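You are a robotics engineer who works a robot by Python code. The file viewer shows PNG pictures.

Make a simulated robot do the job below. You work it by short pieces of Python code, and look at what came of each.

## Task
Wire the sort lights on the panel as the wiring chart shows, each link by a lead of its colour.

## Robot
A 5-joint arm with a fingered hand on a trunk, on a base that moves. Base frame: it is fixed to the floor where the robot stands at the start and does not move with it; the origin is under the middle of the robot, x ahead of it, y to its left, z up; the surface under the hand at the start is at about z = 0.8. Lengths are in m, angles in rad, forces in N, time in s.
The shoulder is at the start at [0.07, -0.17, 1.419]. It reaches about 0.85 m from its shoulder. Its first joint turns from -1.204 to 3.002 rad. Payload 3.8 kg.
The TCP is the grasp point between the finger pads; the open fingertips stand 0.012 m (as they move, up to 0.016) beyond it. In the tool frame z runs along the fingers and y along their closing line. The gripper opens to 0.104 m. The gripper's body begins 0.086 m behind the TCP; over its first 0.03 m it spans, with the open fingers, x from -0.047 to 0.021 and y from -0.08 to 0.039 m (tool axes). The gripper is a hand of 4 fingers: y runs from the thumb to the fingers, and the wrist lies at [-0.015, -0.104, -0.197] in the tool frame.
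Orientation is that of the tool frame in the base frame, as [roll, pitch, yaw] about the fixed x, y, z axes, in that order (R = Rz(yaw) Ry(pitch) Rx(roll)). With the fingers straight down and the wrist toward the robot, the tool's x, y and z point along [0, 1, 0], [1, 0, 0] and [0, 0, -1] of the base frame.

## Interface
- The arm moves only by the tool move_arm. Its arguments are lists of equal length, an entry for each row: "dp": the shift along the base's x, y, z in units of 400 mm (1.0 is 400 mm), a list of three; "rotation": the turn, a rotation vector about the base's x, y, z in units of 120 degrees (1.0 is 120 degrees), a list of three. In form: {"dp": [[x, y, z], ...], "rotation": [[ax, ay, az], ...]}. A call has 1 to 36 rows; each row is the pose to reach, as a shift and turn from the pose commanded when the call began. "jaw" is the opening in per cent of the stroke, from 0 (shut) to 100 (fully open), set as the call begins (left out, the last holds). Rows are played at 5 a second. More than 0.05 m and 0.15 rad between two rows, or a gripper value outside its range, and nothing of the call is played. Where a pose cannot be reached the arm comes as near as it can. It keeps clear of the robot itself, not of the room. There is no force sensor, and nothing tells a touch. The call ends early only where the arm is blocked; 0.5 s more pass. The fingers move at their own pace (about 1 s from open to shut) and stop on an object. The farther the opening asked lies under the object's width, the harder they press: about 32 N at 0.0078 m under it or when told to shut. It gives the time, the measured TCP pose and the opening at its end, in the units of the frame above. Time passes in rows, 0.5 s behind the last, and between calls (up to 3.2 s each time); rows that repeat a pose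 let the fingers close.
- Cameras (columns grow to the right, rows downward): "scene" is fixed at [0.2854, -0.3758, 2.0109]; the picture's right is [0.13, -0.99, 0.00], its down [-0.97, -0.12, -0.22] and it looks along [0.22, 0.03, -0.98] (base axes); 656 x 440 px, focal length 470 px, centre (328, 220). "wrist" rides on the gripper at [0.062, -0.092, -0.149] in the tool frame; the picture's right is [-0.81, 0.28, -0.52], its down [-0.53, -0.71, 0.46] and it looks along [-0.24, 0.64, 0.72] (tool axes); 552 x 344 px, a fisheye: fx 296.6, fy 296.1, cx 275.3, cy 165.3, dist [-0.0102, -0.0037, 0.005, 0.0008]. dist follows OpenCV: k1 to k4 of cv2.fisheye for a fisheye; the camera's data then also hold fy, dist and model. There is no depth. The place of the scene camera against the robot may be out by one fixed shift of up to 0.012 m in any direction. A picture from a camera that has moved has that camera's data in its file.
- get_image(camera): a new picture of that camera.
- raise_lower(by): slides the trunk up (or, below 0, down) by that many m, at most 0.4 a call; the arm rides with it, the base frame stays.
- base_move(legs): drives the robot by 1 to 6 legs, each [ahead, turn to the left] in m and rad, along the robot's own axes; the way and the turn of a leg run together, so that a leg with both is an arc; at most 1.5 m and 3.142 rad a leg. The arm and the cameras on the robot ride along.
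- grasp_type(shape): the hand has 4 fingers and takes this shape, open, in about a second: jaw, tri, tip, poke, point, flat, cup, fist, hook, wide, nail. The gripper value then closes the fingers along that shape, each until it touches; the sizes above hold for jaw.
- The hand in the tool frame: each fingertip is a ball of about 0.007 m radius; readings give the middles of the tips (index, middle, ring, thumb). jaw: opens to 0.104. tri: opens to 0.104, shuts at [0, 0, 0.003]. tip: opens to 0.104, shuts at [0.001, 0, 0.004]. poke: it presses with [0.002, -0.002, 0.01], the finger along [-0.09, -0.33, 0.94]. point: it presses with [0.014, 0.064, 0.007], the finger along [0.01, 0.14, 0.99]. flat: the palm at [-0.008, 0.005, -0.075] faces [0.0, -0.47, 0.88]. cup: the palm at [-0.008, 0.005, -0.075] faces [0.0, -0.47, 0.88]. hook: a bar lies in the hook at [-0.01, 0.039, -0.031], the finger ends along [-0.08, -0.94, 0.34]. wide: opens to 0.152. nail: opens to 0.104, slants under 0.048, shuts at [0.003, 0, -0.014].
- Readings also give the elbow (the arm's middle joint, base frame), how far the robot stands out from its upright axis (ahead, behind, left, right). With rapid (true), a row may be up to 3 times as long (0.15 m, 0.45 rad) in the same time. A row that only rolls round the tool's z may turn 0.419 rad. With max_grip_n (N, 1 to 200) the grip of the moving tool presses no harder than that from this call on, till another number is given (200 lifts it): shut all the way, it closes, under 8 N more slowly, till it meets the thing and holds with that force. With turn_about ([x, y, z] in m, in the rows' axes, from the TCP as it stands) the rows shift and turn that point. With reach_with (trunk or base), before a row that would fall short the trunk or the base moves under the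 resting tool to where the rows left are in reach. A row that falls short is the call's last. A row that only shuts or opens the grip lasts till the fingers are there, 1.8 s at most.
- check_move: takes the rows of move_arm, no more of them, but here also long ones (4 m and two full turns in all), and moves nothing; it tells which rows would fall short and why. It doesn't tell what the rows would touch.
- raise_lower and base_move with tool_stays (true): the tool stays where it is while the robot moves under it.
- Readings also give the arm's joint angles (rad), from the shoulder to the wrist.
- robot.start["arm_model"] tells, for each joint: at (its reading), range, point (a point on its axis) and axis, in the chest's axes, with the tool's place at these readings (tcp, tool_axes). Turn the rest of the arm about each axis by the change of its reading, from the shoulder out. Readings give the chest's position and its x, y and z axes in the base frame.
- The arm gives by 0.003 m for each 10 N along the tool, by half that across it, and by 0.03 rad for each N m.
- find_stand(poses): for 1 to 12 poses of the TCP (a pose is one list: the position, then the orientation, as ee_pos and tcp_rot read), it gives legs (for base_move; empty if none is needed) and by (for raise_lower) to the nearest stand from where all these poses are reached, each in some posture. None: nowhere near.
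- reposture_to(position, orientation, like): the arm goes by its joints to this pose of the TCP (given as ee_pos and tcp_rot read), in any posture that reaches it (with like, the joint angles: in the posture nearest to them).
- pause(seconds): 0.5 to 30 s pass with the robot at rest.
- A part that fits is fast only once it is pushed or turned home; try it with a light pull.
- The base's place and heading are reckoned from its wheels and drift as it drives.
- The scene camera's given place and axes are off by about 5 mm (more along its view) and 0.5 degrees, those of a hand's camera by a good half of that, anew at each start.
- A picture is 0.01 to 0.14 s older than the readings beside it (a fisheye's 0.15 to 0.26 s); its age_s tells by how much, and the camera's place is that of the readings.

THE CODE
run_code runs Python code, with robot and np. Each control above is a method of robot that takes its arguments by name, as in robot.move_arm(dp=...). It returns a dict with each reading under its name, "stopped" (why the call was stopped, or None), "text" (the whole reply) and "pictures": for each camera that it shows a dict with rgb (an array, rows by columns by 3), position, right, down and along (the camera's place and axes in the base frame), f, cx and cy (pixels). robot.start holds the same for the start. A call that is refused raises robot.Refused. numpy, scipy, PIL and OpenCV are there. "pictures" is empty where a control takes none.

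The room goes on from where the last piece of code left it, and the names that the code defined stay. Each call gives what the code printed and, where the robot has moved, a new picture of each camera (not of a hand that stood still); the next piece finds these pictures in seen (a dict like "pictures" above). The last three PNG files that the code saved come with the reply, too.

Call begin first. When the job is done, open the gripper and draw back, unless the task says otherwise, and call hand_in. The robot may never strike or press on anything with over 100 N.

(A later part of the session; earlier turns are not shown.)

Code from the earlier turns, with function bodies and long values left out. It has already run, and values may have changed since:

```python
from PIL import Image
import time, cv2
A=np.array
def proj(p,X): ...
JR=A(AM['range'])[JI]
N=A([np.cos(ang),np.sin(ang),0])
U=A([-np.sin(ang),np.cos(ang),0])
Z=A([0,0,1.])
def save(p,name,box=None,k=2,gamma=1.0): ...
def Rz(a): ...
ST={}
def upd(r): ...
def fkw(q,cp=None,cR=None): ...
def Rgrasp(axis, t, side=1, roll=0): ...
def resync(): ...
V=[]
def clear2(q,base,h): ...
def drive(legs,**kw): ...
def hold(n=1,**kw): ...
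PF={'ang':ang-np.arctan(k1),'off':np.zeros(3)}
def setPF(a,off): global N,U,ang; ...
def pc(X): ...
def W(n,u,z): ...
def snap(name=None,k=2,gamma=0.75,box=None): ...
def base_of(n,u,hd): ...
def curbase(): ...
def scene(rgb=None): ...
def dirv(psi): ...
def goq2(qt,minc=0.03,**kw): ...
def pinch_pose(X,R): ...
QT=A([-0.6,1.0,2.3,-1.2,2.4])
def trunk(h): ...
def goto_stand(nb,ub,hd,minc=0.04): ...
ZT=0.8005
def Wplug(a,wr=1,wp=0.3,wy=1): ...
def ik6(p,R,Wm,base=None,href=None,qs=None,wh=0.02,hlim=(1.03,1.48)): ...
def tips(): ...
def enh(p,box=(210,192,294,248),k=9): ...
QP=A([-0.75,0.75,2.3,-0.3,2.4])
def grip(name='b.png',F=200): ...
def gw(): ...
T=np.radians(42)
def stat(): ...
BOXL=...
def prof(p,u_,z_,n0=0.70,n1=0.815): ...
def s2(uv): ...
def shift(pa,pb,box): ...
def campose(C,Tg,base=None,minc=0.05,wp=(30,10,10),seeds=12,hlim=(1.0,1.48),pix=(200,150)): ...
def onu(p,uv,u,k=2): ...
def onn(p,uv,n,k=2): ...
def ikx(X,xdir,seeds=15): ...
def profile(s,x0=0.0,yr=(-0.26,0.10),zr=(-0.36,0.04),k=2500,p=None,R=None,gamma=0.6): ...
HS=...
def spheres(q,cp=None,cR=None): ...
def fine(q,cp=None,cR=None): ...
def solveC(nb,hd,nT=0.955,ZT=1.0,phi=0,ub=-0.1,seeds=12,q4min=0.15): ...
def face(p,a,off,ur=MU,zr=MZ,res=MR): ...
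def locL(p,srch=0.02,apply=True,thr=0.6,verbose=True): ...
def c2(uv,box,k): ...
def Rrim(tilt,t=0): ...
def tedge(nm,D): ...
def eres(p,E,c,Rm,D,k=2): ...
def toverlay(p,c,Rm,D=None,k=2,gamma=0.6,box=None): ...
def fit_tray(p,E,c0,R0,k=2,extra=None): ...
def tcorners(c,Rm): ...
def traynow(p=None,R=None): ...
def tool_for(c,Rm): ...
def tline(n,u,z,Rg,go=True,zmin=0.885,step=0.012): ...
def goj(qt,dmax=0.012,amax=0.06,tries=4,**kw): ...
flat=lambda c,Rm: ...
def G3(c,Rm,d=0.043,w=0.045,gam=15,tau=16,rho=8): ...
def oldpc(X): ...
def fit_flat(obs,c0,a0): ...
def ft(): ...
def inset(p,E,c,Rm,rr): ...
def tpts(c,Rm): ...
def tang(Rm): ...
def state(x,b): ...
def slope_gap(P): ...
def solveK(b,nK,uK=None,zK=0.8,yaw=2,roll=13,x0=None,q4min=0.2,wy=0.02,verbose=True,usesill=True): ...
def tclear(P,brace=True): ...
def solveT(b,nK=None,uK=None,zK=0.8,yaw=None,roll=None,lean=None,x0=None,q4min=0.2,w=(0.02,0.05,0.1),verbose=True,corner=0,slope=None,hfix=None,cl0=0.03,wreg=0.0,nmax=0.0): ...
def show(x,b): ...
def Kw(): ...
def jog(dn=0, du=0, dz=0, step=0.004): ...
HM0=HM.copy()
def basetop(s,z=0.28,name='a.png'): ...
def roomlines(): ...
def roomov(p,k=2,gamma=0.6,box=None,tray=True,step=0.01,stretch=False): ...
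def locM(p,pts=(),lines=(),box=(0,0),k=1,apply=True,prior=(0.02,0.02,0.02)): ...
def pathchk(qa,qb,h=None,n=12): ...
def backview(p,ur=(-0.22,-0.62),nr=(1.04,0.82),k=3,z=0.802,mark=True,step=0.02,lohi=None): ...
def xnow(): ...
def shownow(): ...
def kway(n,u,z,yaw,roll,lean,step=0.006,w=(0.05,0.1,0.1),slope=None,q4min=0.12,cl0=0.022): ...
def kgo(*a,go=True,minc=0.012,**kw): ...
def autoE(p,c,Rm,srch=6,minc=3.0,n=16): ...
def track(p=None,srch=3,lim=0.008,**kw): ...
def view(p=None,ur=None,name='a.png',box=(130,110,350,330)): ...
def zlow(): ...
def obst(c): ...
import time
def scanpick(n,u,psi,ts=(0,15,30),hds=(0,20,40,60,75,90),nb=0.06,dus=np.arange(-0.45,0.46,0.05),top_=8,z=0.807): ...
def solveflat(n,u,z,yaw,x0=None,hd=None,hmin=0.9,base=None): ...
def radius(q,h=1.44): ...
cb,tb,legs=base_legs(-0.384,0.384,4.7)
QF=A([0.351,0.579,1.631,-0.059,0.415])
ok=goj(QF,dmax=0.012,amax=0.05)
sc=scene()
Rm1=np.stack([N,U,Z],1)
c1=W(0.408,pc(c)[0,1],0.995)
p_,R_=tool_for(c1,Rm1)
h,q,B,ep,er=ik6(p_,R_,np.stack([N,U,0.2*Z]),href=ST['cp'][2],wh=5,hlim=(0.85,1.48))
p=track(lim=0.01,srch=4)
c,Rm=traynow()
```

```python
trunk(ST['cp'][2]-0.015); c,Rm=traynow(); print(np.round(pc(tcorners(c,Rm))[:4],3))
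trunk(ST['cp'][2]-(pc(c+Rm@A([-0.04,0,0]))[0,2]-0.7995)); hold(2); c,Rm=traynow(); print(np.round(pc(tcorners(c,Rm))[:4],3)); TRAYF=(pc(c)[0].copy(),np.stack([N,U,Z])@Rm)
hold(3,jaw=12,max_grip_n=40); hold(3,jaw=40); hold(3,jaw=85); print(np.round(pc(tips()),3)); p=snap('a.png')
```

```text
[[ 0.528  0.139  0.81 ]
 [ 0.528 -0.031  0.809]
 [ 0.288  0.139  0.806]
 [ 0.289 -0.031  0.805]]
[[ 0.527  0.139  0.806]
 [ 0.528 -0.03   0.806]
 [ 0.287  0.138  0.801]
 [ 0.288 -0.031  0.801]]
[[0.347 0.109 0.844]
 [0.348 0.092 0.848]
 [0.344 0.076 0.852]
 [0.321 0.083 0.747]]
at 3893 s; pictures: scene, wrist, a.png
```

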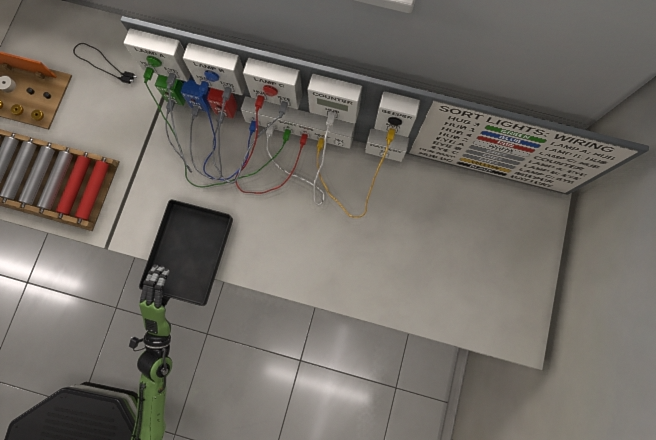

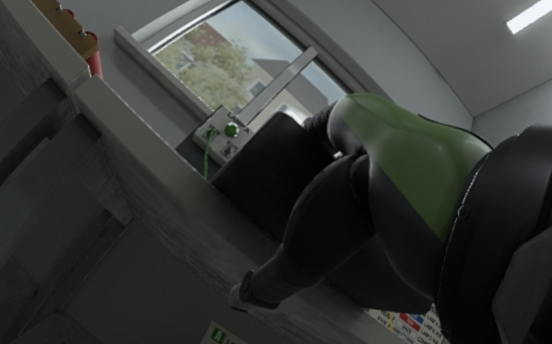

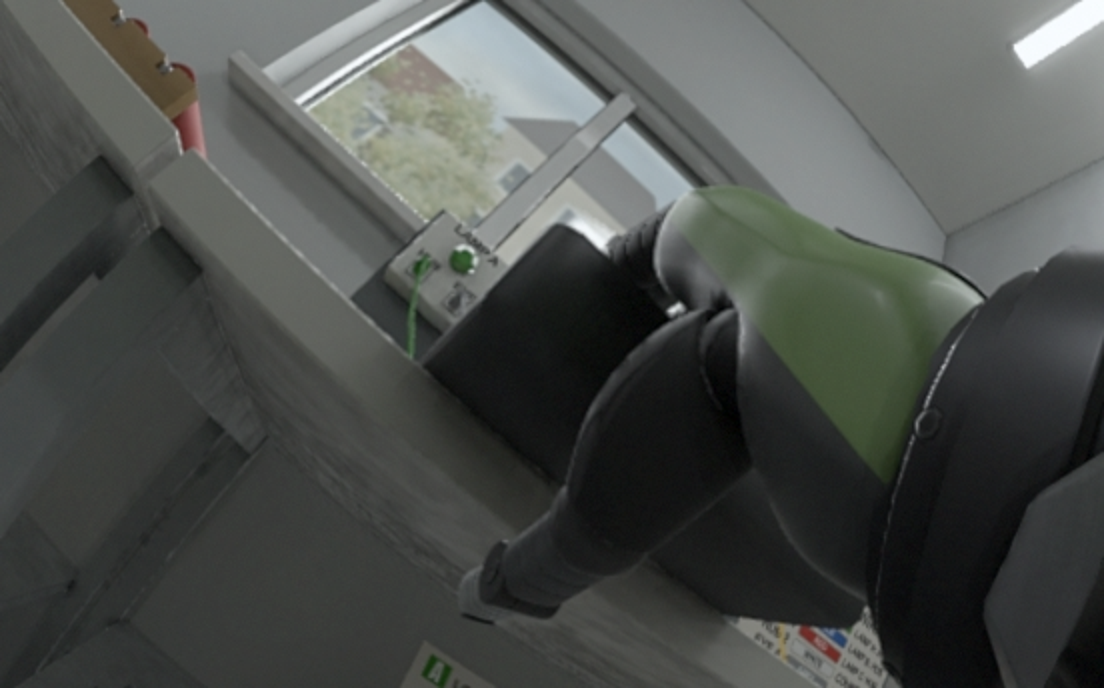

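```python
hold(2,jaw=100); trunk(ST['cp'][2]+0.008); print(np.round(pc(tips()),3)); drive([[-0.04,0]]); s1=scene(); drive([[-0.08,0]]); stat(); HM=HM0.copy(); trunk(1.3); stat()
save(np.hstack([enh(s1,box=(100,180,260,340),k=4),enh(scene(),box=(100,180,260,340),k=4)]),'a.png',k=1); print(QT,QP)
```

```text
[[0.35  0.11  0.859]
 [0.351 0.094 0.863]
 [0.349 0.078 0.867]
 [0.319 0.082 0.751]]
tool [0.212 0.088 0.806] base [-0.492  0.388  0.929] 4.2 gw 0.1009
tool [0.213 0.087 1.176] base [-0.491  0.387  1.299] 4.2 gw 0.1009
[-0.6  1.   2.3 -1.2  2.4] [-0.75  0.75  2.3  -0.3   2.4 ]
at 3903 s; pictures: scene, wrist, a.png
```

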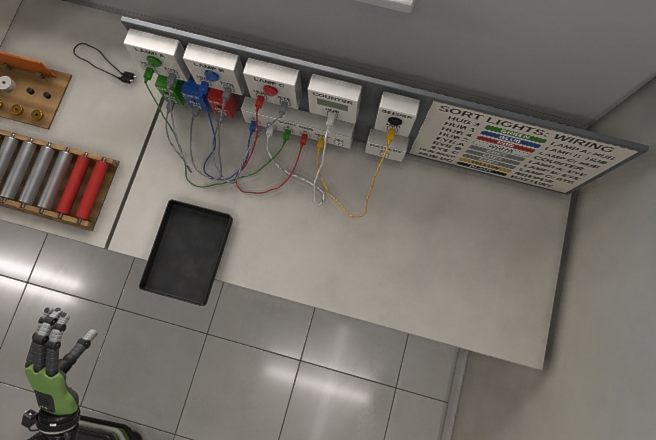

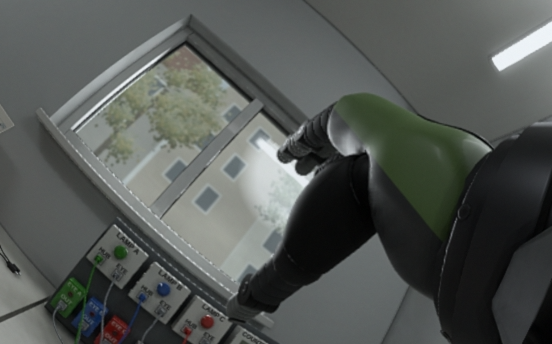

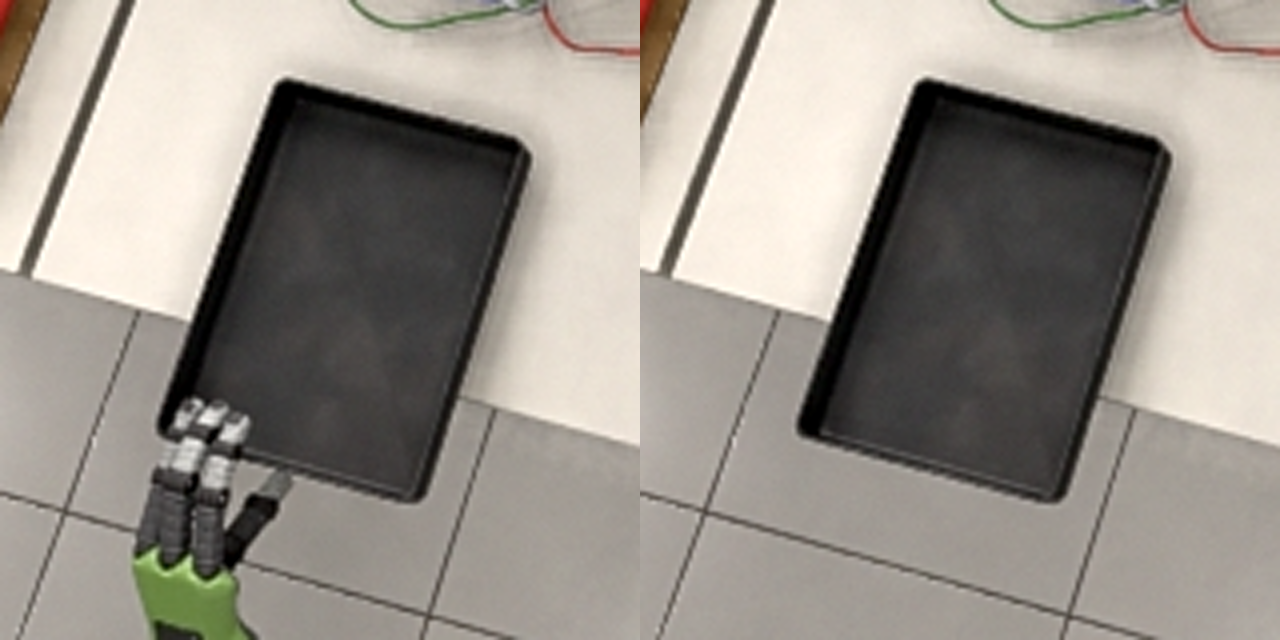

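```python
im=enh(scene(),box=(200,100,480,300),k=4); sc=scene()
for n_ in np.arange(0.4,0.8,0.05):
    for u_ in np.arange(-0.7,0.05,0.05):
        uv=(proj(sc,W(n_,u_,0.8))[0]-A([200,100])+0.5)*4; cv2.circle(im,tuple(int(v) for v in uv),2,(255,0,255),-1)
        if abs(n_-0.4)<1e-6: cv2.putText(im,'%d'%round(u_*100),tuple(int(v) for v in uv+A([-12,18])),0,0.5,(0,0,255),1)
        if abs(u_+0.6)<1e-6: cv2.putText(im,'%d'%round(n_*100),tuple(int(v) for v in uv+A([5,5])),0,0.5,(255,0,0),1)
Image.fromarray(im).save('a.png')
```

```text
at 3905 s; pictures: a.png
```

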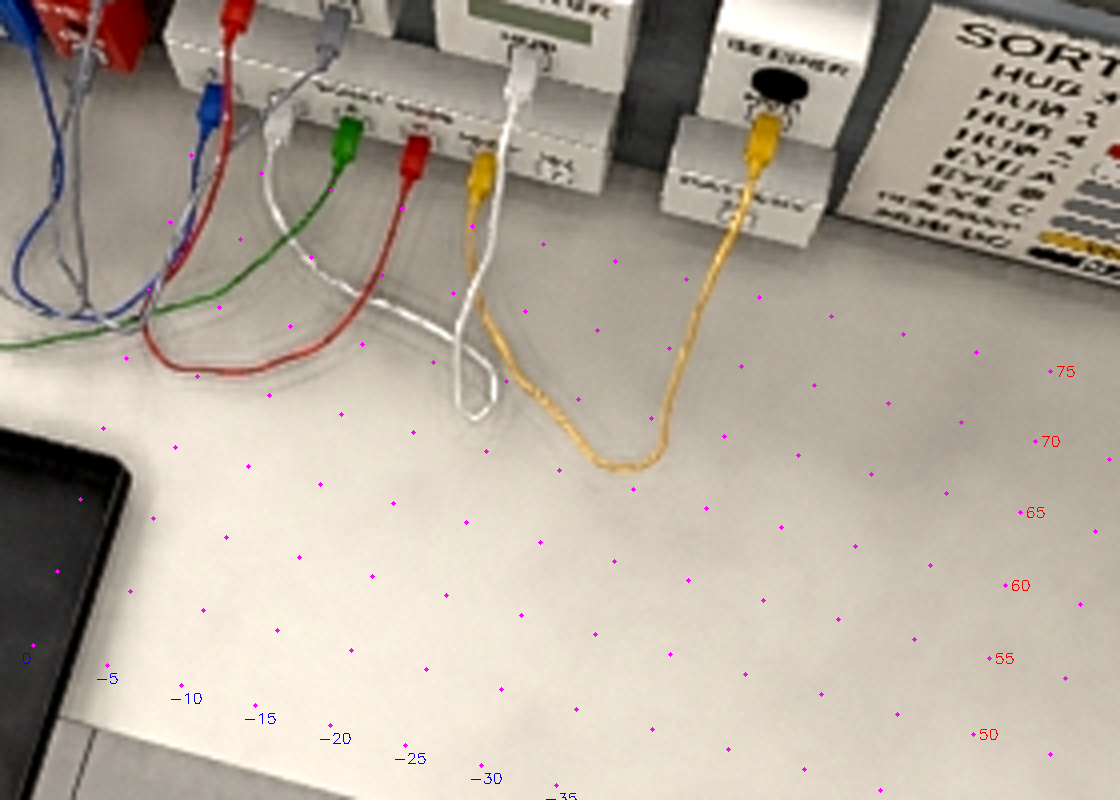

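```python
TILT=T; t0=time.time()
print(HS.shape, 'HS is spheres now' )
def scanp(n,u,psi,t,hds,nbs=(0.06,),ubs=None,z=0.807,top_=3,seeds=None,tol=4,hlim=(1.03,1.48)):
    L=[]; a=dirv(np.radians(psi)); R=Rgrasp(a,np.radians(t)); p_,_=pinch_pose(W(n,u,z),R)
    for nb in nbs:
      for hd in hds:
        for ub in (np.arange(-0.5,0.3,0.1) if ubs is None else ubs):
            b=base_of(nb,ub,np.radians(hd))
            for qs in seeds or (A([-0.1,0.92,1.2,-1.0,2.45]),A([0.4,1.0,0.8,-1.0,1.0])):
                h,q,B,ep,er=ik6(p_,R,Wplug(a,1,1,1),base=b,href=1.25,qs=qs,wh=0.003,hlim=hlim)
                if ep>0.002 or np.abs(er).max()>tol or q[2]<0.25: continue
                pts=pc(fkw(q,A([b[0],b[1],h]),Rz(b[2]))[2][2:4]); mg=min((q-JR[:,0]).min(),(JR[:,1]-q).min(),q[2]-0.1,abs(q[1]))
                if pts[:,2].min()<0.9 or pts[:,1].min()<-0.76: continue
                L.append((np.linalg.norm(er)+0.3/mg,nb,round(ub,3),hd,round(h,3),np.round(q,2),np.round(er,1),np.round(pts,2).tolist())); break
    L.sort(key=lambda l:l[0]); print('psi',psi,'t',t,len(L))
    for l in L[:top_]: print('  ',round(l[0],2),*l[1:])
    return L
for psi in (120,150,180): scanp(0.52,-0.30,psi,0,hds=(30,60,90,120),ubs=np.arange(-0.5,0.0,0.1),seeds=[A([0.4,1.0,0.8,-1.0,0.5]),A([0.8,1.5,1.2,-1.0,-0.5])])
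for psi in (-90,-60,-30): scanp(0.52,-0.30,psi,42,hds=(-50,-25,0,25),ubs=np.arange(-0.3,0.4,0.1),seeds=[A([-0.1,0.92,1.2,-1.0,2.45])])
print(time.time()-t0)
```

```text
(22, 4) HS is spheres now
psi 120 t 0 6
   0.67 0.06 -0.4 60 1.32 [-0.57  0.65  2.07 -1.01  1.02] [-0.  0. -0.] [[0.36, -0.63, 1.08], [0.44, -0.37, 1.01]]
   0.76 0.06 -0.5 60 1.265 [-0.23  0.43  2.12 -1.36  0.74] [-0.  0. -0.] [[0.34, -0.63, 0.96], [0.44, -0.37, 1.01]]
   1.32 0.06 -0.1 30 1.294 [-0.93  1.28  1.96 -0.39  1.29] [ 0.  0. -0.] [[0.32, -0.52, 1.21], [0.44, -0.37, 1.01]]
psi 150 t 0 7
   1.32 0.06 -0.4 60 1.246 [-0.93  1.42  2.2  -0.63  1.42] [-0. -0.  0.] [[0.52, -0.61, 1.19], [0.48, -0.4, 1.01]]
   1.32 0.06 -0.3 60 1.355 [-0.93  0.98  1.83 -0.26  0.98] [ 0. -0.  0.] [[0.42, -0.58, 1.22], [0.48, -0.4, 1.01]]
   1.32 0.06 -0.2 60 1.417 [-0.93  0.83  1.46  0.11  0.83] [ 0. -0.  0.] [[0.37, -0.49, 1.25], [0.48, -0.4, 1.01]]
psi 180 t 0 10
   1.32 0.06 -0.5 90 1.38 [-0.93  0.98  1.58 -0.01  0.98] [ 0. -0.  0.] [[0.51, -0.56, 1.24], [0.53, -0.4, 1.01]]
   1.32 0.06 -0.4 90 1.435 [-0.93  0.77  1.32  0.26  0.77] [ 0. -0.  0.] [[0.47, -0.51, 1.26], [0.53, -0.4, 1.01]]
   1.32 0.06 -0.3 90 1.46 [-0.93  0.64  1.02  0.55  0.64] [ 0. -0.  0.] [[0.43, -0.43, 1.27], [0.53, -0.4, 1.01]]
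psi -90 t 42 0
psi -60 t 42 1
   9.77 0.06 0.3 25 1.363 [ 0.11  0.78  0.51 -1.19  2.95] [-0.8  3.7  0.2] [[0.35, -0.02, 1.13], [0.54, -0.13, 0.95]]
psi -30 t 42 2
   0.63 0.06 0.3 0 1.146 [ 0.01  0.92  1.69 -1.53  2.42] [0. 0. 0.] [[0.16, -0.14, 0.94], [0.45, -0.14, 0.95]]
   9.41 0.06 0.3 25 1.368 [-0.37  0.85  0.95 -0.92  2.95] [ 0.2  3.4 -0.2] [[0.25, -0.08, 1.15], [0.45, -0.14, 0.95]]
17.623592138290405
at 3905 s; pictures: none, as the robot has not moved
```

```python
BOXL0=list(BOXL); BOXL[:]=[b for b in BOXL0 if b[0][:2]!=(0.62,0.3)]+[((0.28,-0.04,0.79),(0.535,0.145,0.835))]
L=scanp(0.823,0.378,90,0,hds=(45,55,65,75),ubs=np.arange(0.1,0.45,0.05),seeds=[A([0.6,0.6,0.7,-0.9,0.7])],top_=6)
L=scanp(0.60,-0.45,180,0,hds=(75,90),ubs=(-0.52,-0.45),seeds=[A([-0.9,1.0,1.5,0,1])],top_=4)
L=scanp(0.60,-0.45,160,0,hds=(60,75,90),ubs=(-0.52,-0.45,-0.38),seeds=[A([-0.9,1.0,1.5,0,1])],top_=4)
trunk(1.45); upd(robot.grasp_type(shape='tip')); resync(); print(goq2(QP,minc=0.05)); stat()
```

```text
psi 90 t 0 8
   0.5 0.06 0.1 65 1.245 [ 0.65  0.6   0.8  -1.09  0.85] [ 0. -0.  0.] [[0.5, 0.18, 1.04], [0.72, 0.36, 1.01]]
   0.56 0.06 0.15 55 1.134 [ 0.73  0.54  1.14 -1.42  0.69] [ 0. -0.  0.] [[0.51, 0.19, 0.94], [0.72, 0.36, 1.01]]
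   0.58 0.06 0.2 55 1.298 [ 0.57  0.52  0.81 -0.95  0.77] [-0.  0. -0.] [[0.48, 0.21, 1.07], [0.72, 0.36, 1.01]]
   0.68 0.06 0.25 45 1.234 [ 0.61  0.44  1.05 -1.16  0.62] [ 0. -0.  0.] [[0.47, 0.22, 1.0], [0.72, 0.36, 1.01]]
   0.68 0.06 0.3 45 1.351 [ 0.6   0.44  0.61 -0.71  0.62] [-0.  0. -0.] [[0.47, 0.27, 1.12], [0.72, 0.36, 1.01]]
   0.72 0.06 0.15 65 1.333 [ 0.61  0.6   0.52 -0.77  0.88] [-0.  0. -0.] [[0.49, 0.23, 1.12], [0.72, 0.36, 1.01]]
psi 180 t 0 4
   1.32 0.06 -0.52 90 1.413 [-0.93  0.87  1.05  0.52  0.87] [ 0. -0.  0.] [[0.49, -0.61, 1.26], [0.61, -0.55, 1.01]]
   1.32 0.06 -0.45 90 1.421 [-0.93  0.78  0.86  0.71  0.78] [ 0. -0.  0.] [[0.47, -0.55, 1.25], [0.61, -0.55, 1.01]]
   2.02 0.06 -0.52 75 1.346 [-1.    1.2   1.45  0.29  0.98] [ 0. -0.  0.] [[0.52, -0.66, 1.25], [0.61, -0.55, 1.01]]
   2.38 0.06 -0.45 75 1.368 [-1.03  1.08  1.29  0.46  0.86] [ 0. -0.  0.] [[0.5, -0.62, 1.26], [0.61, -0.55, 1.01]]
psi 160 t 0 9
   0.66 0.06 -0.52 90 1.476 [-0.7   0.69  0.84  0.4   0.94] [ 0. -0.  0.] [[0.44, -0.6, 1.26], [0.58, -0.55, 1.01]]
   1.1 0.06 -0.38 75 1.426 [-0.88  0.83  1.03  0.47  0.89] [ 0. -0.  0.] [[0.44, -0.57, 1.26], [0.58, -0.55, 1.01]]
   1.13 0.06 -0.45 75 1.411 [-0.89  0.9   1.25  0.25  0.97] [ 0. -0.  0.] [[0.46, -0.63, 1.25], [0.58, -0.55, 1.01]]
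   1.17 0.06 -0.52 75 1.377 [-0.9   1.03  1.47  0.04  1.09] [ 0. -0.  0.] [[0.49, -0.69, 1.24], [0.58, -0.55, 1.01]]
True
tool [-0.113  0.221  1.112] base [-0.492  0.388  1.45 ] 4.2 gw 0.0997
at 3917 s; pictures: scene, wrist
```

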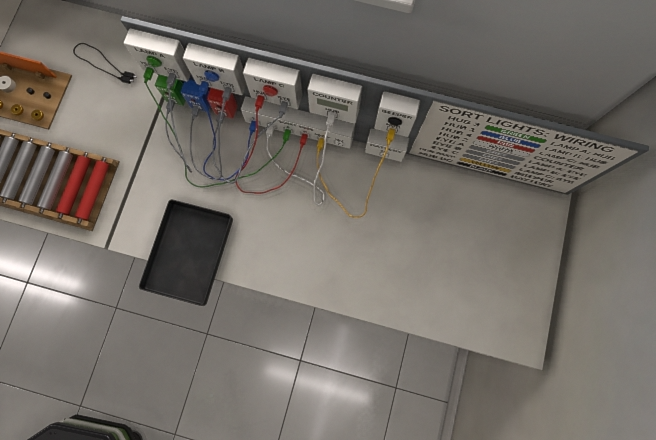

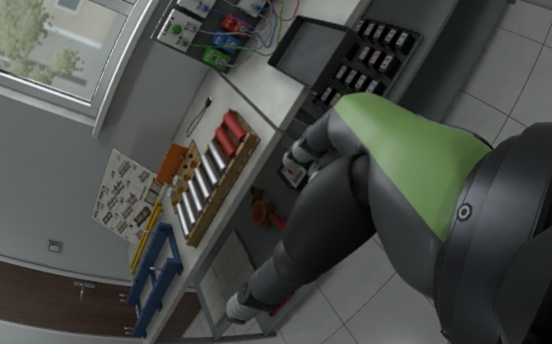

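```python
p=snap(); locL(p)
print(goto_stand(0.04,0.2,55)); stat()
Rg=Rgrasp(U,0); pg,_=pinch_pose(W(0.823,0.378,0.807),Rg); h,q,B,ep,er=ik6(pg,Rg,np.eye(3),href=1.29,qs=A([0.57,0.52,0.81,-0.95,0.77]),wh=0.003); print(h,q,ep,er)
print(np.round(clear2(q,curbase(),1.45),3)); p=snap('a.png'); locL(p,apply=False)
```

```text
locL n 3 shift mm [-17.5   0.4  -0.3] yaw -0.79 rms 0.15 sig [ 5.5  1.7  1.  23.1]
True
tool [0.41  0.394 1.114] base [0.045 0.198 1.45 ] 56.2 gw 0.0997
1.3031583593258216 [ 0.6445  0.5375  0.6427 -0.8569  0.7478] 9.905670924042863e-11 [-0. -0. -0.]
[0.142 0.079 1.031 0.163]
locL too few 0
at 3925 s; pictures: scene, wrist, a.png
```

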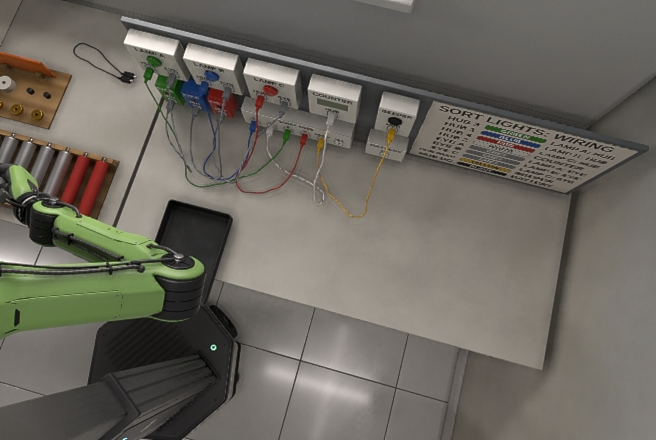

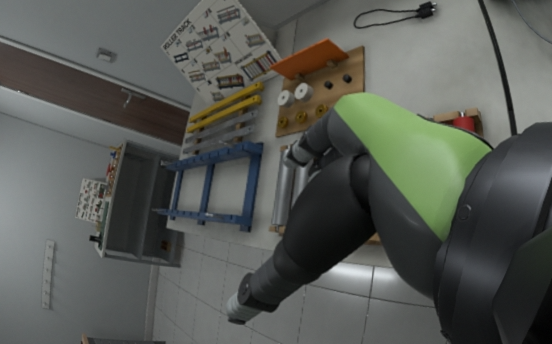

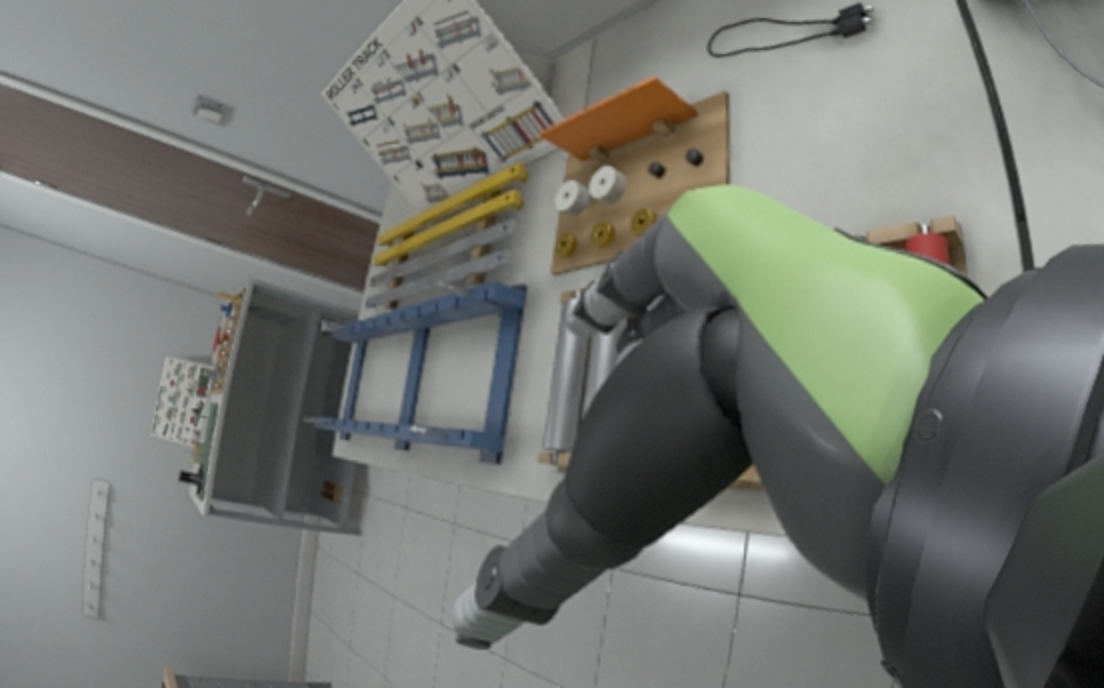

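```python
qA=q.copy(); print(goq2(qA,minc=0.04,jaw=48)); hold(1); p=snap(); stat(); print(gw())
save(np.hstack([backview(p,ur=(0.56,0.22),nr=(0.94,0.72),z=0.8068,mark=False)[:660],enh(p,box=(170,130,390,350),k=3)[:660] if False else cv2.resize(enh(p,box=(170,124,390,344),k=3),(660,660))]),'a.png',k=1,gamma=1)
```

```text
True
tool [0.822 0.377 0.957] base [0.045 0.198 1.451] 56.2 gw 0.05
0.05
at 3934 s; pictures: scene, wrist, a.png
```

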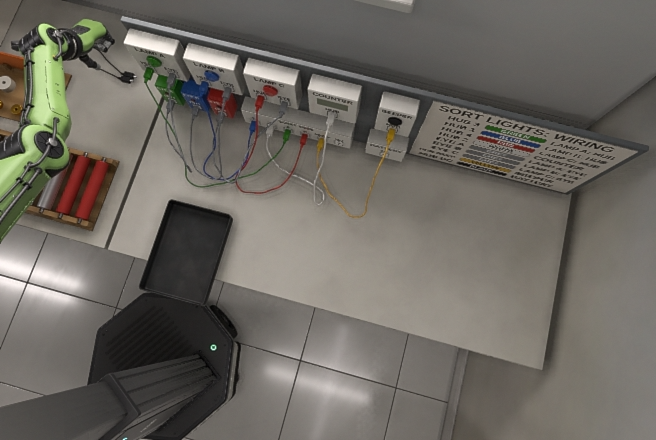

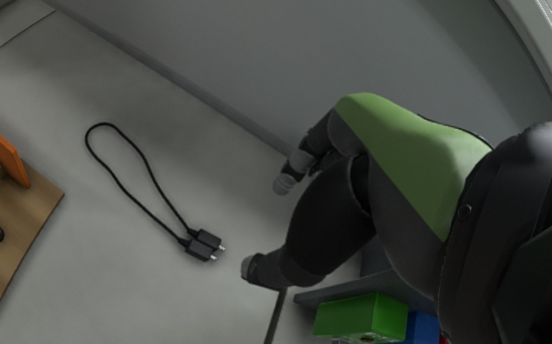

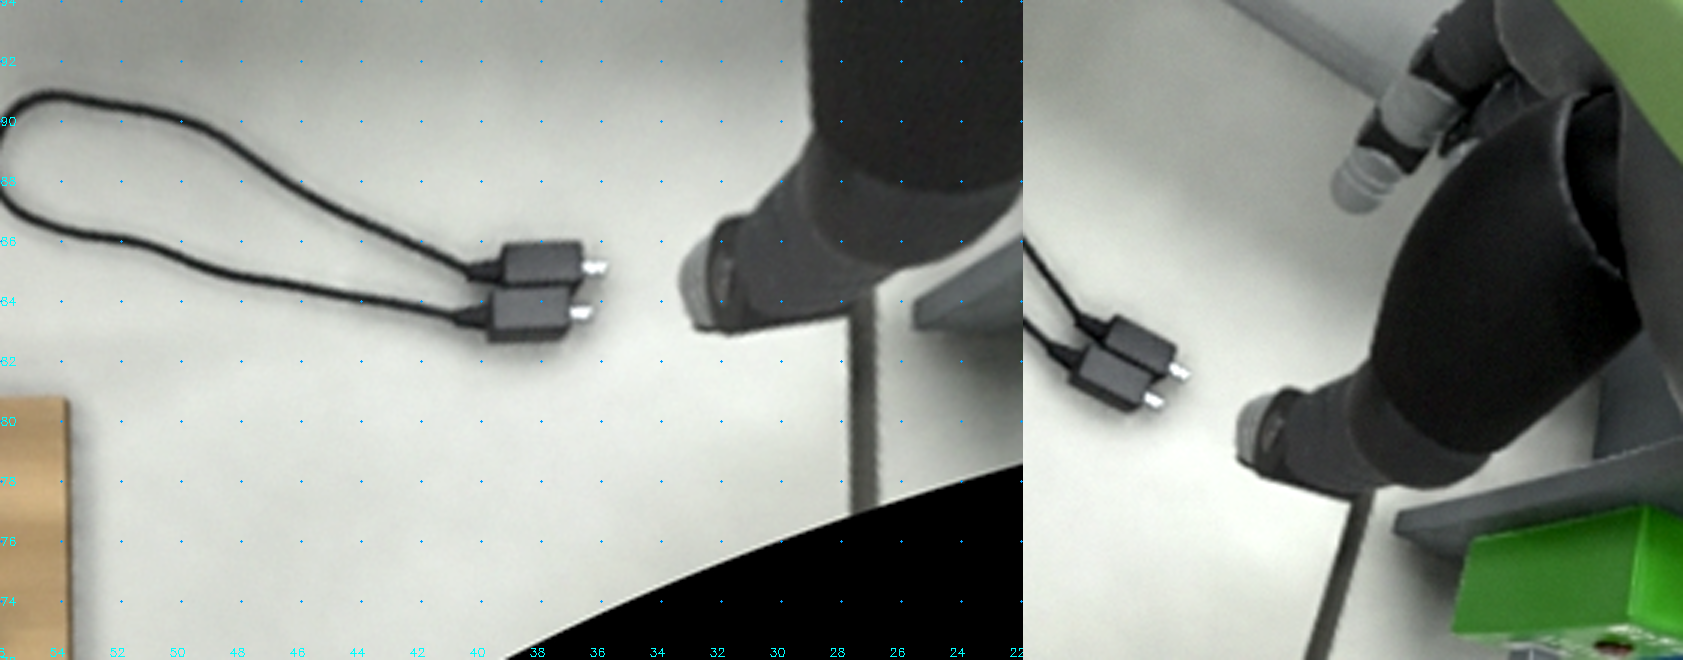

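```python
setPF(PF['ang'],PF['off']+0.016*N); stat()
Rg=Rgrasp(dirv(np.radians(92)),0); pg,_=pinch_pose(W(0.8275,0.3825,0.807),Rg); h,q,B,ep,er=ik6(pg,Rg,np.eye(3),href=1.29,qs=ST['q'],wh=0.003); print(h,q,ep,er)
print(goq2(q,minc=0.03)); trunk(h+0.04); hold(1); p=snap(); stat()
def zoomtop(p,n,u,half=0.04,k=8,z=0.8068,name='a.png'):
    a=backview(p,ur=(round(u,2)+half+0.02,round(u,2)-half-0.02),nr=(round(n,2)+half,round(n,2)-half),z=z,mark=False,k=k,step=0.01); b_=enh(p,box=(180,160,320,300),k=5); H=max(a.shape[0],b_.shape[0]); 
    Image.fromarray(np.hstack([np.pad(x,((0,H-x.shape[0]),(0,0),(0,0))) for x in (a,b_)])).save(name)
zoomtop(p,0.83,0.38); print(np.round(pc(tips()),4))
```

```text
tool [0.806 0.377 0.957] base [0.029 0.198 1.451] 56.2 gw 0.05
1.2926676034620939 [ 0.7991  0.5426  0.3991 -0.7321  0.6414] 2.071343917682398e-11 [-0. -0. -0.]
True
tool [0.827 0.383 0.85 ] base [0.029 0.197 1.334] 56.2 gw 0.05
[[0.8582 0.3842 0.8462]
 [0.8234 0.3739 0.8968]
 [0.821  0.3577 0.9061]
 [0.7933 0.3821 0.847 ]]
at 3937 s; pictures: scene, wrist, a.png
```

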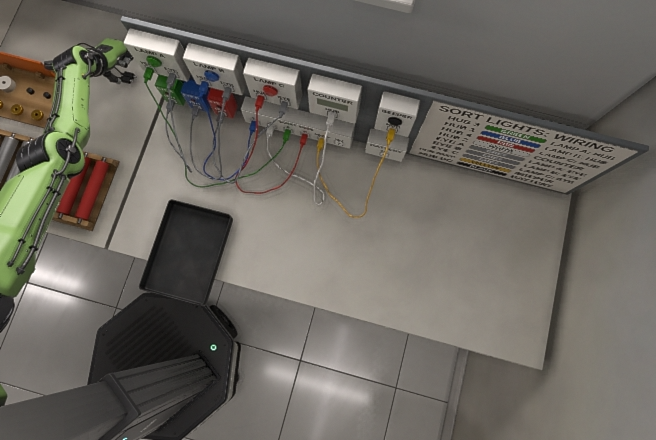

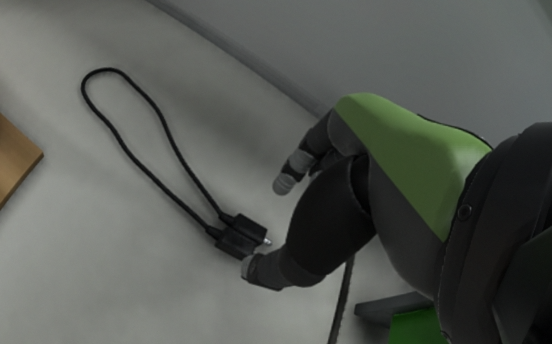

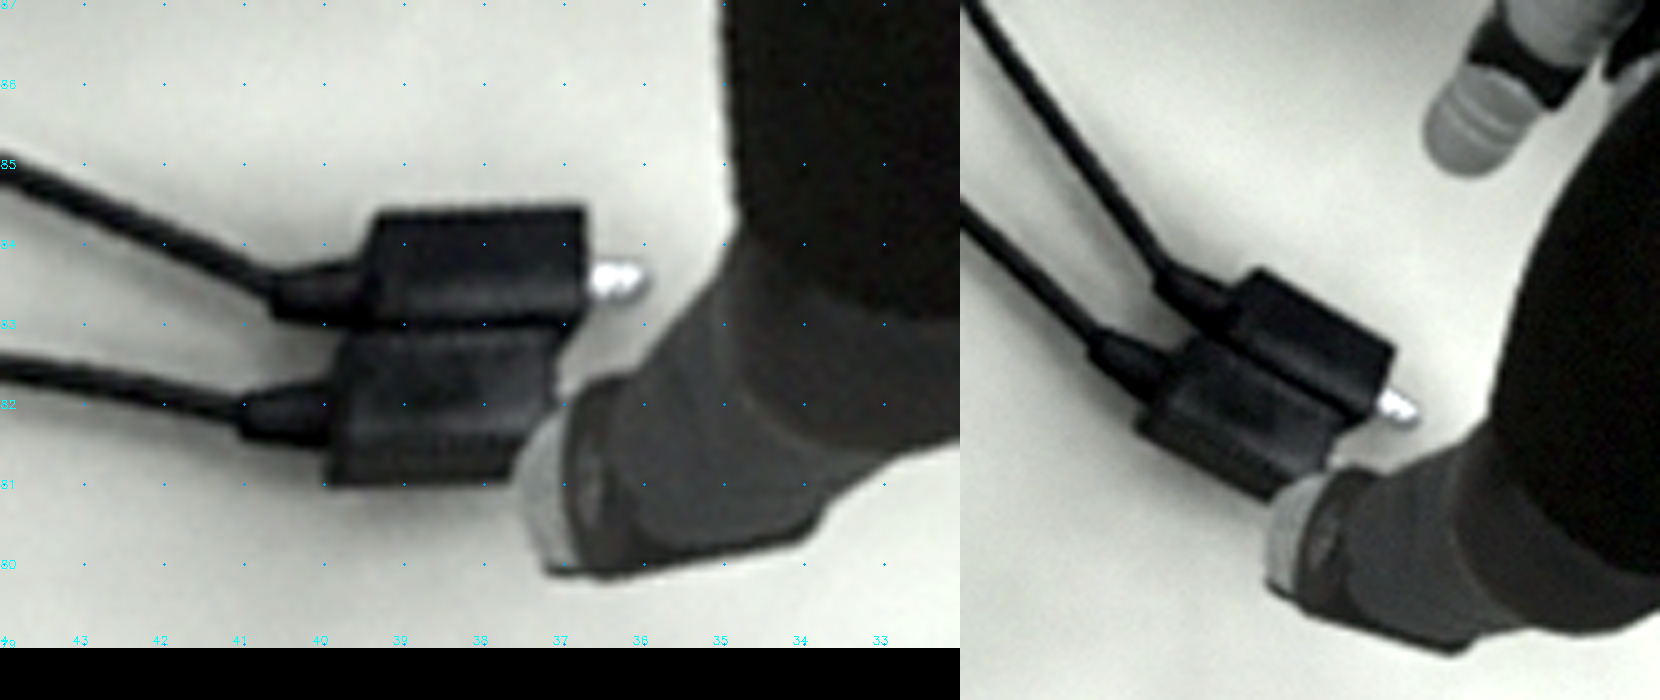

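```python
print(ZT); trunk(ST['cp'][2]-0.03); hold(1); z_=tips()[[0,3],2].mean(); print(np.round(pc(tips())[[0,3]],4)); trunk(ST['cp'][2]-(z_-0.8078)); hold(1); print(np.round(pc(tips())[[0,3]],4))
grip('b.png',F=20); trunk(ST['cp'][2]+0.015); hold(1); p=snap(); print(gw()); save(enh(p,box=(170,150,330,300),k=5),'a.png',k=1)
```

```text
0.8005
[[0.8577 0.3835 0.8157]
 [0.7927 0.3814 0.8165]]
[[0.859  0.3822 0.8067]
 [0.7931 0.3809 0.8077]]
grip 0.0342 0.0298 [0.019, 0.0138, 0.0029] [-0.0067, -0.0149, 0.001]
0.021
at 3943 s; pictures: scene, wrist, b.png, a.png
```

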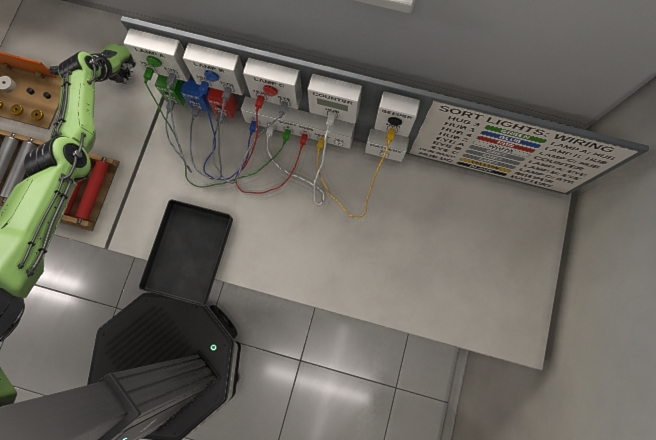

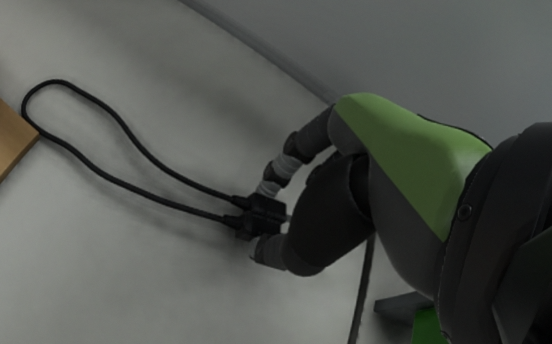

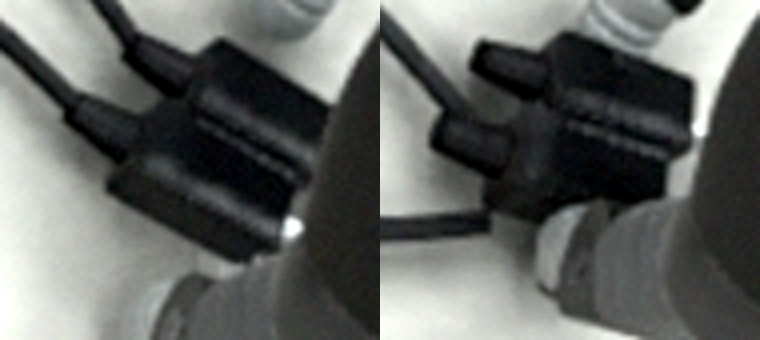

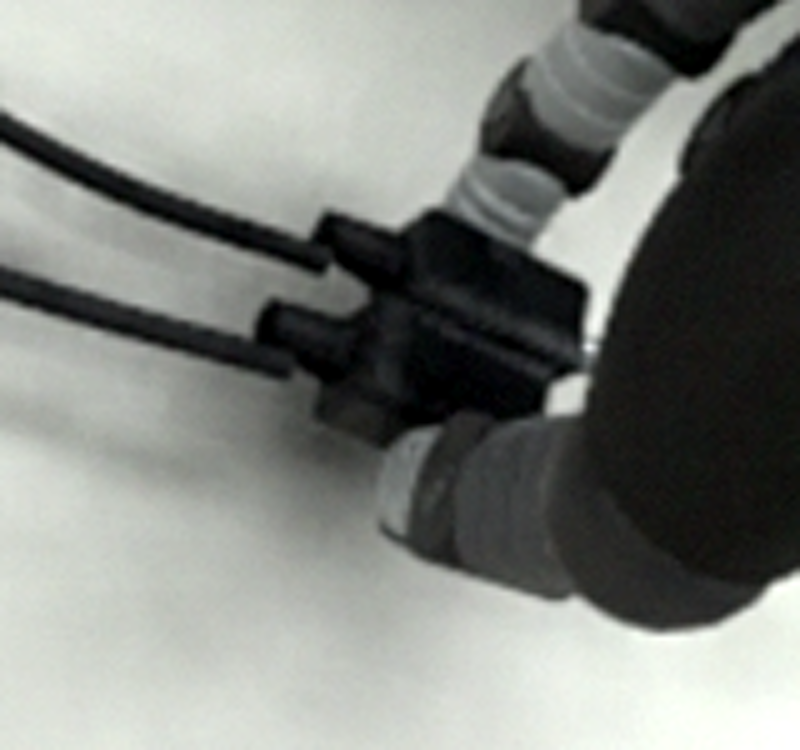

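```python
print(ST['r']['fingertips']); trunk(ST['cp'][2]-0.012); hold(1,max_grip_n=5); p1=snap(); print(gw(),ST['r']['fingertips']); hold(4,jaw=55); trunk(ST['cp'][2]+0.06); hold(1); p=snap(); stat()
save(enh(p1,box=(170,150,330,300),k=5),'b.png',k=1); zoomtop(p,0.83,0.39,half=0.06,k=5)
```

```text
[[0.0111, 0.0167, 0.0034], [-0.0086, -0.0023, -0.0596], [-0.025, -0.0037, -0.0663], [-0.0011, -0.0193, 0.0034]]
0.0237 [[-0.0006, 0.0179, 0.0046], [-0.0086, -0.0023, -0.0596], [-0.025, -0.0037, -0.0663], [-0.0004, -0.0208, 0.0023]]
tool [0.826 0.381 0.874] base [0.029 0.198 1.357] 56.2 gw 0.0574
at 3952 s; pictures: scene, wrist, b.png, a.png
```

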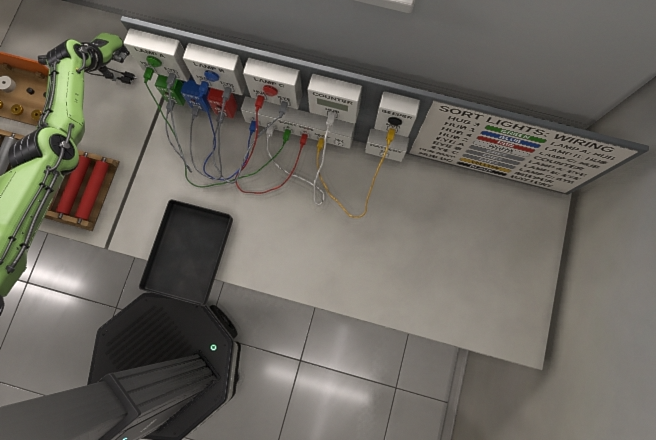

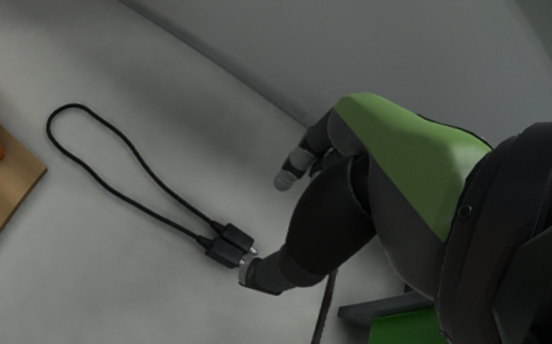

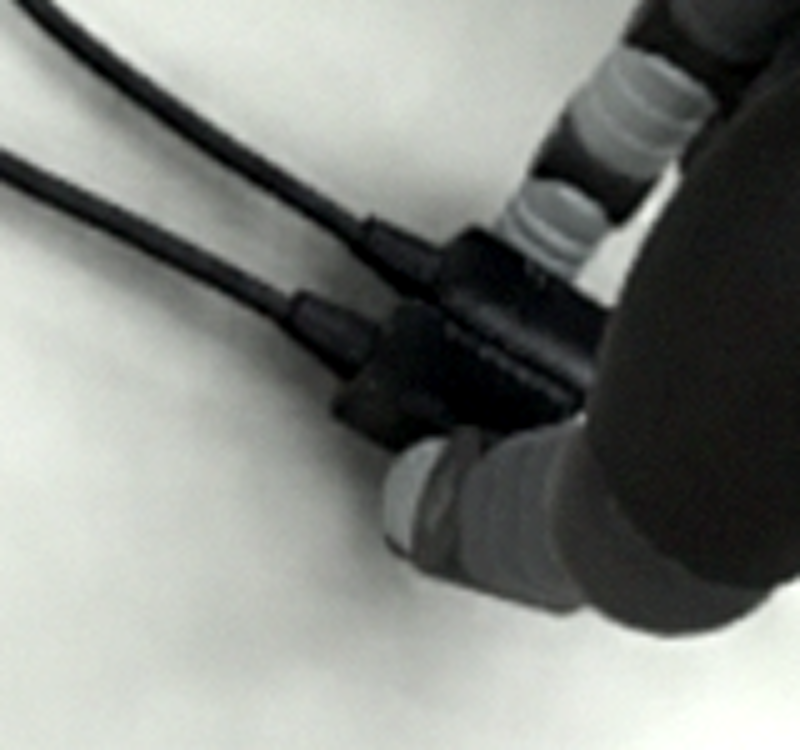

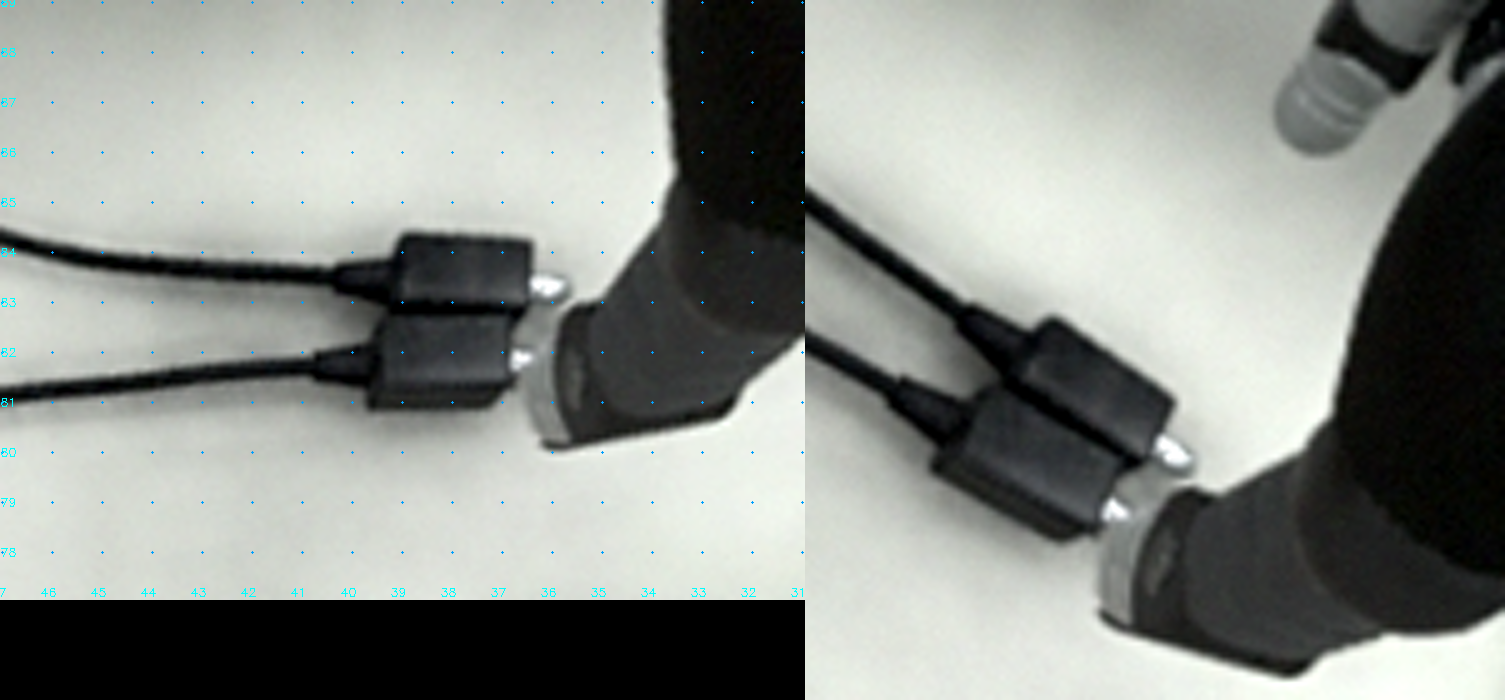

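```python
hold(2,jaw=42); trunk(ST['cp'][2]-0.05); hold(1); z_=tips()[[0,3],2].mean(); print(np.round(pc(tips())[[0,3]],4)); trunk(ST['cp'][2]-(z_-0.8078)); hold(1); print(np.round(pc(tips())[[0,3]],4))
for i in range(4): hold(3,jaw=0,max_grip_n=5); print(gw(),ST['r']['fingertips'][0],ST['r']['fingertips'][3])
p1=snap(); trunk(ST['cp'][2]+0.02)
for i in range(3): hold(2); print(gw(),ST['r']['fingertips'][0],ST['r']['fingertips'][3])
p=snap(); save(np.hstack([enh(x,box=(170,150,330,300),k=4) for x in (p1,p)]),'a.png',k=1)
```

```text
[[0.8541 0.3827 0.8205]
 [0.7955 0.3814 0.8214]]
[[0.8548 0.3816 0.8084]
 [0.7962 0.3802 0.8091]]
0.0293 [0.0007, 0.0227, 0.0039] [0.0001, -0.0216, 0.003]
0.0243 [-0.0003, 0.0207, 0.0033] [-0.0003, -0.0186, 0.0025]
0.0243 [-0.0003, 0.0207, 0.0033] [-0.0003, -0.0186, 0.0025]
0.0243 [-0.0003, 0.0207, 0.0033] [-0.0003, -0.0186, 0.0025]
0.0251 [-0.0003, 0.0207, 0.0033] [0.0003, -0.0194, 0.0024]
0.0262 [-0.0003, 0.0207, 0.0033] [-0.0004, -0.0205, 0.0029]
0.0262 [-0.0003, 0.0207, 0.0033] [-0.0004, -0.0205, 0.0029]
at 3962 s; pictures: scene, wrist, a.png
```

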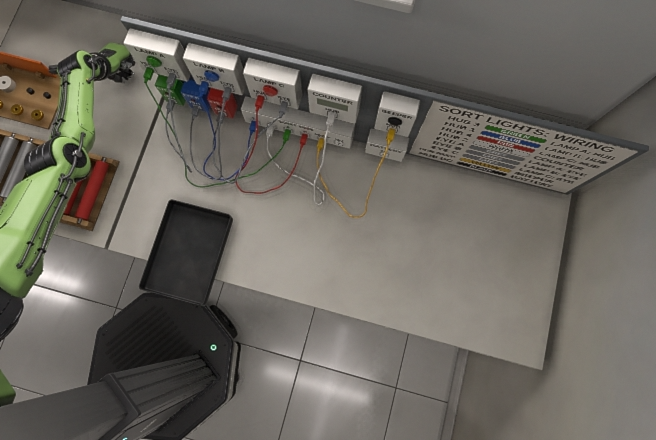

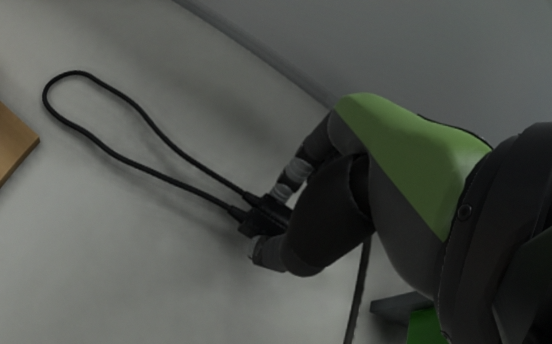

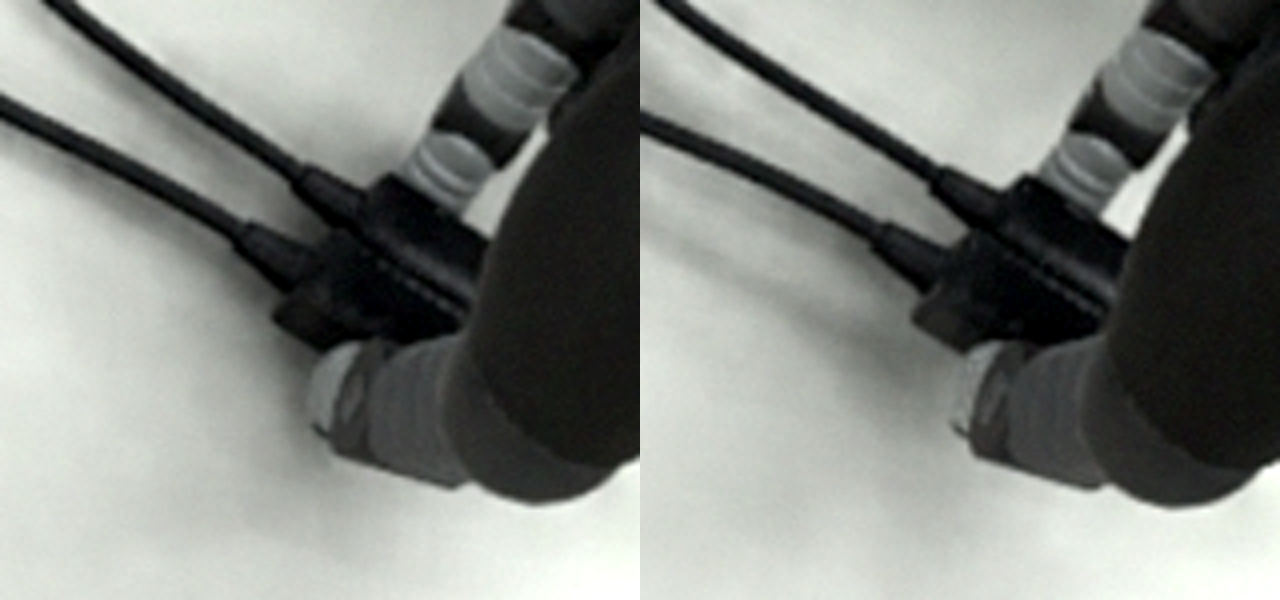

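```python
trunk(1.40); hold(1); print(gw(),ST['r']['fingertips'][0],ST['r']['fingertips'][3]); p1=snap(); trunk(1.48); hold(2); print(gw(),ST['r']['fingertips'][0],ST['r']['fingertips'][3]); p=snap(); stat()
save(np.hstack([enh(x,box=(170,150,330,300),k=4) for x in (p1,p)]),'a.png',k=1)
```

```text
0.0255 [-0.0003, 0.0207, 0.0033] [0.0013, -0.0198, 0.0025]
0.0267 [-0.0012, 0.0213, 0.0036] [-0.0008, -0.0204, 0.0031]
tool [0.825 0.382 0.996] base [0.03  0.198 1.481] 56.2 gw 0.0267
at 3969 s; pictures: scene, wrist, a.png
```

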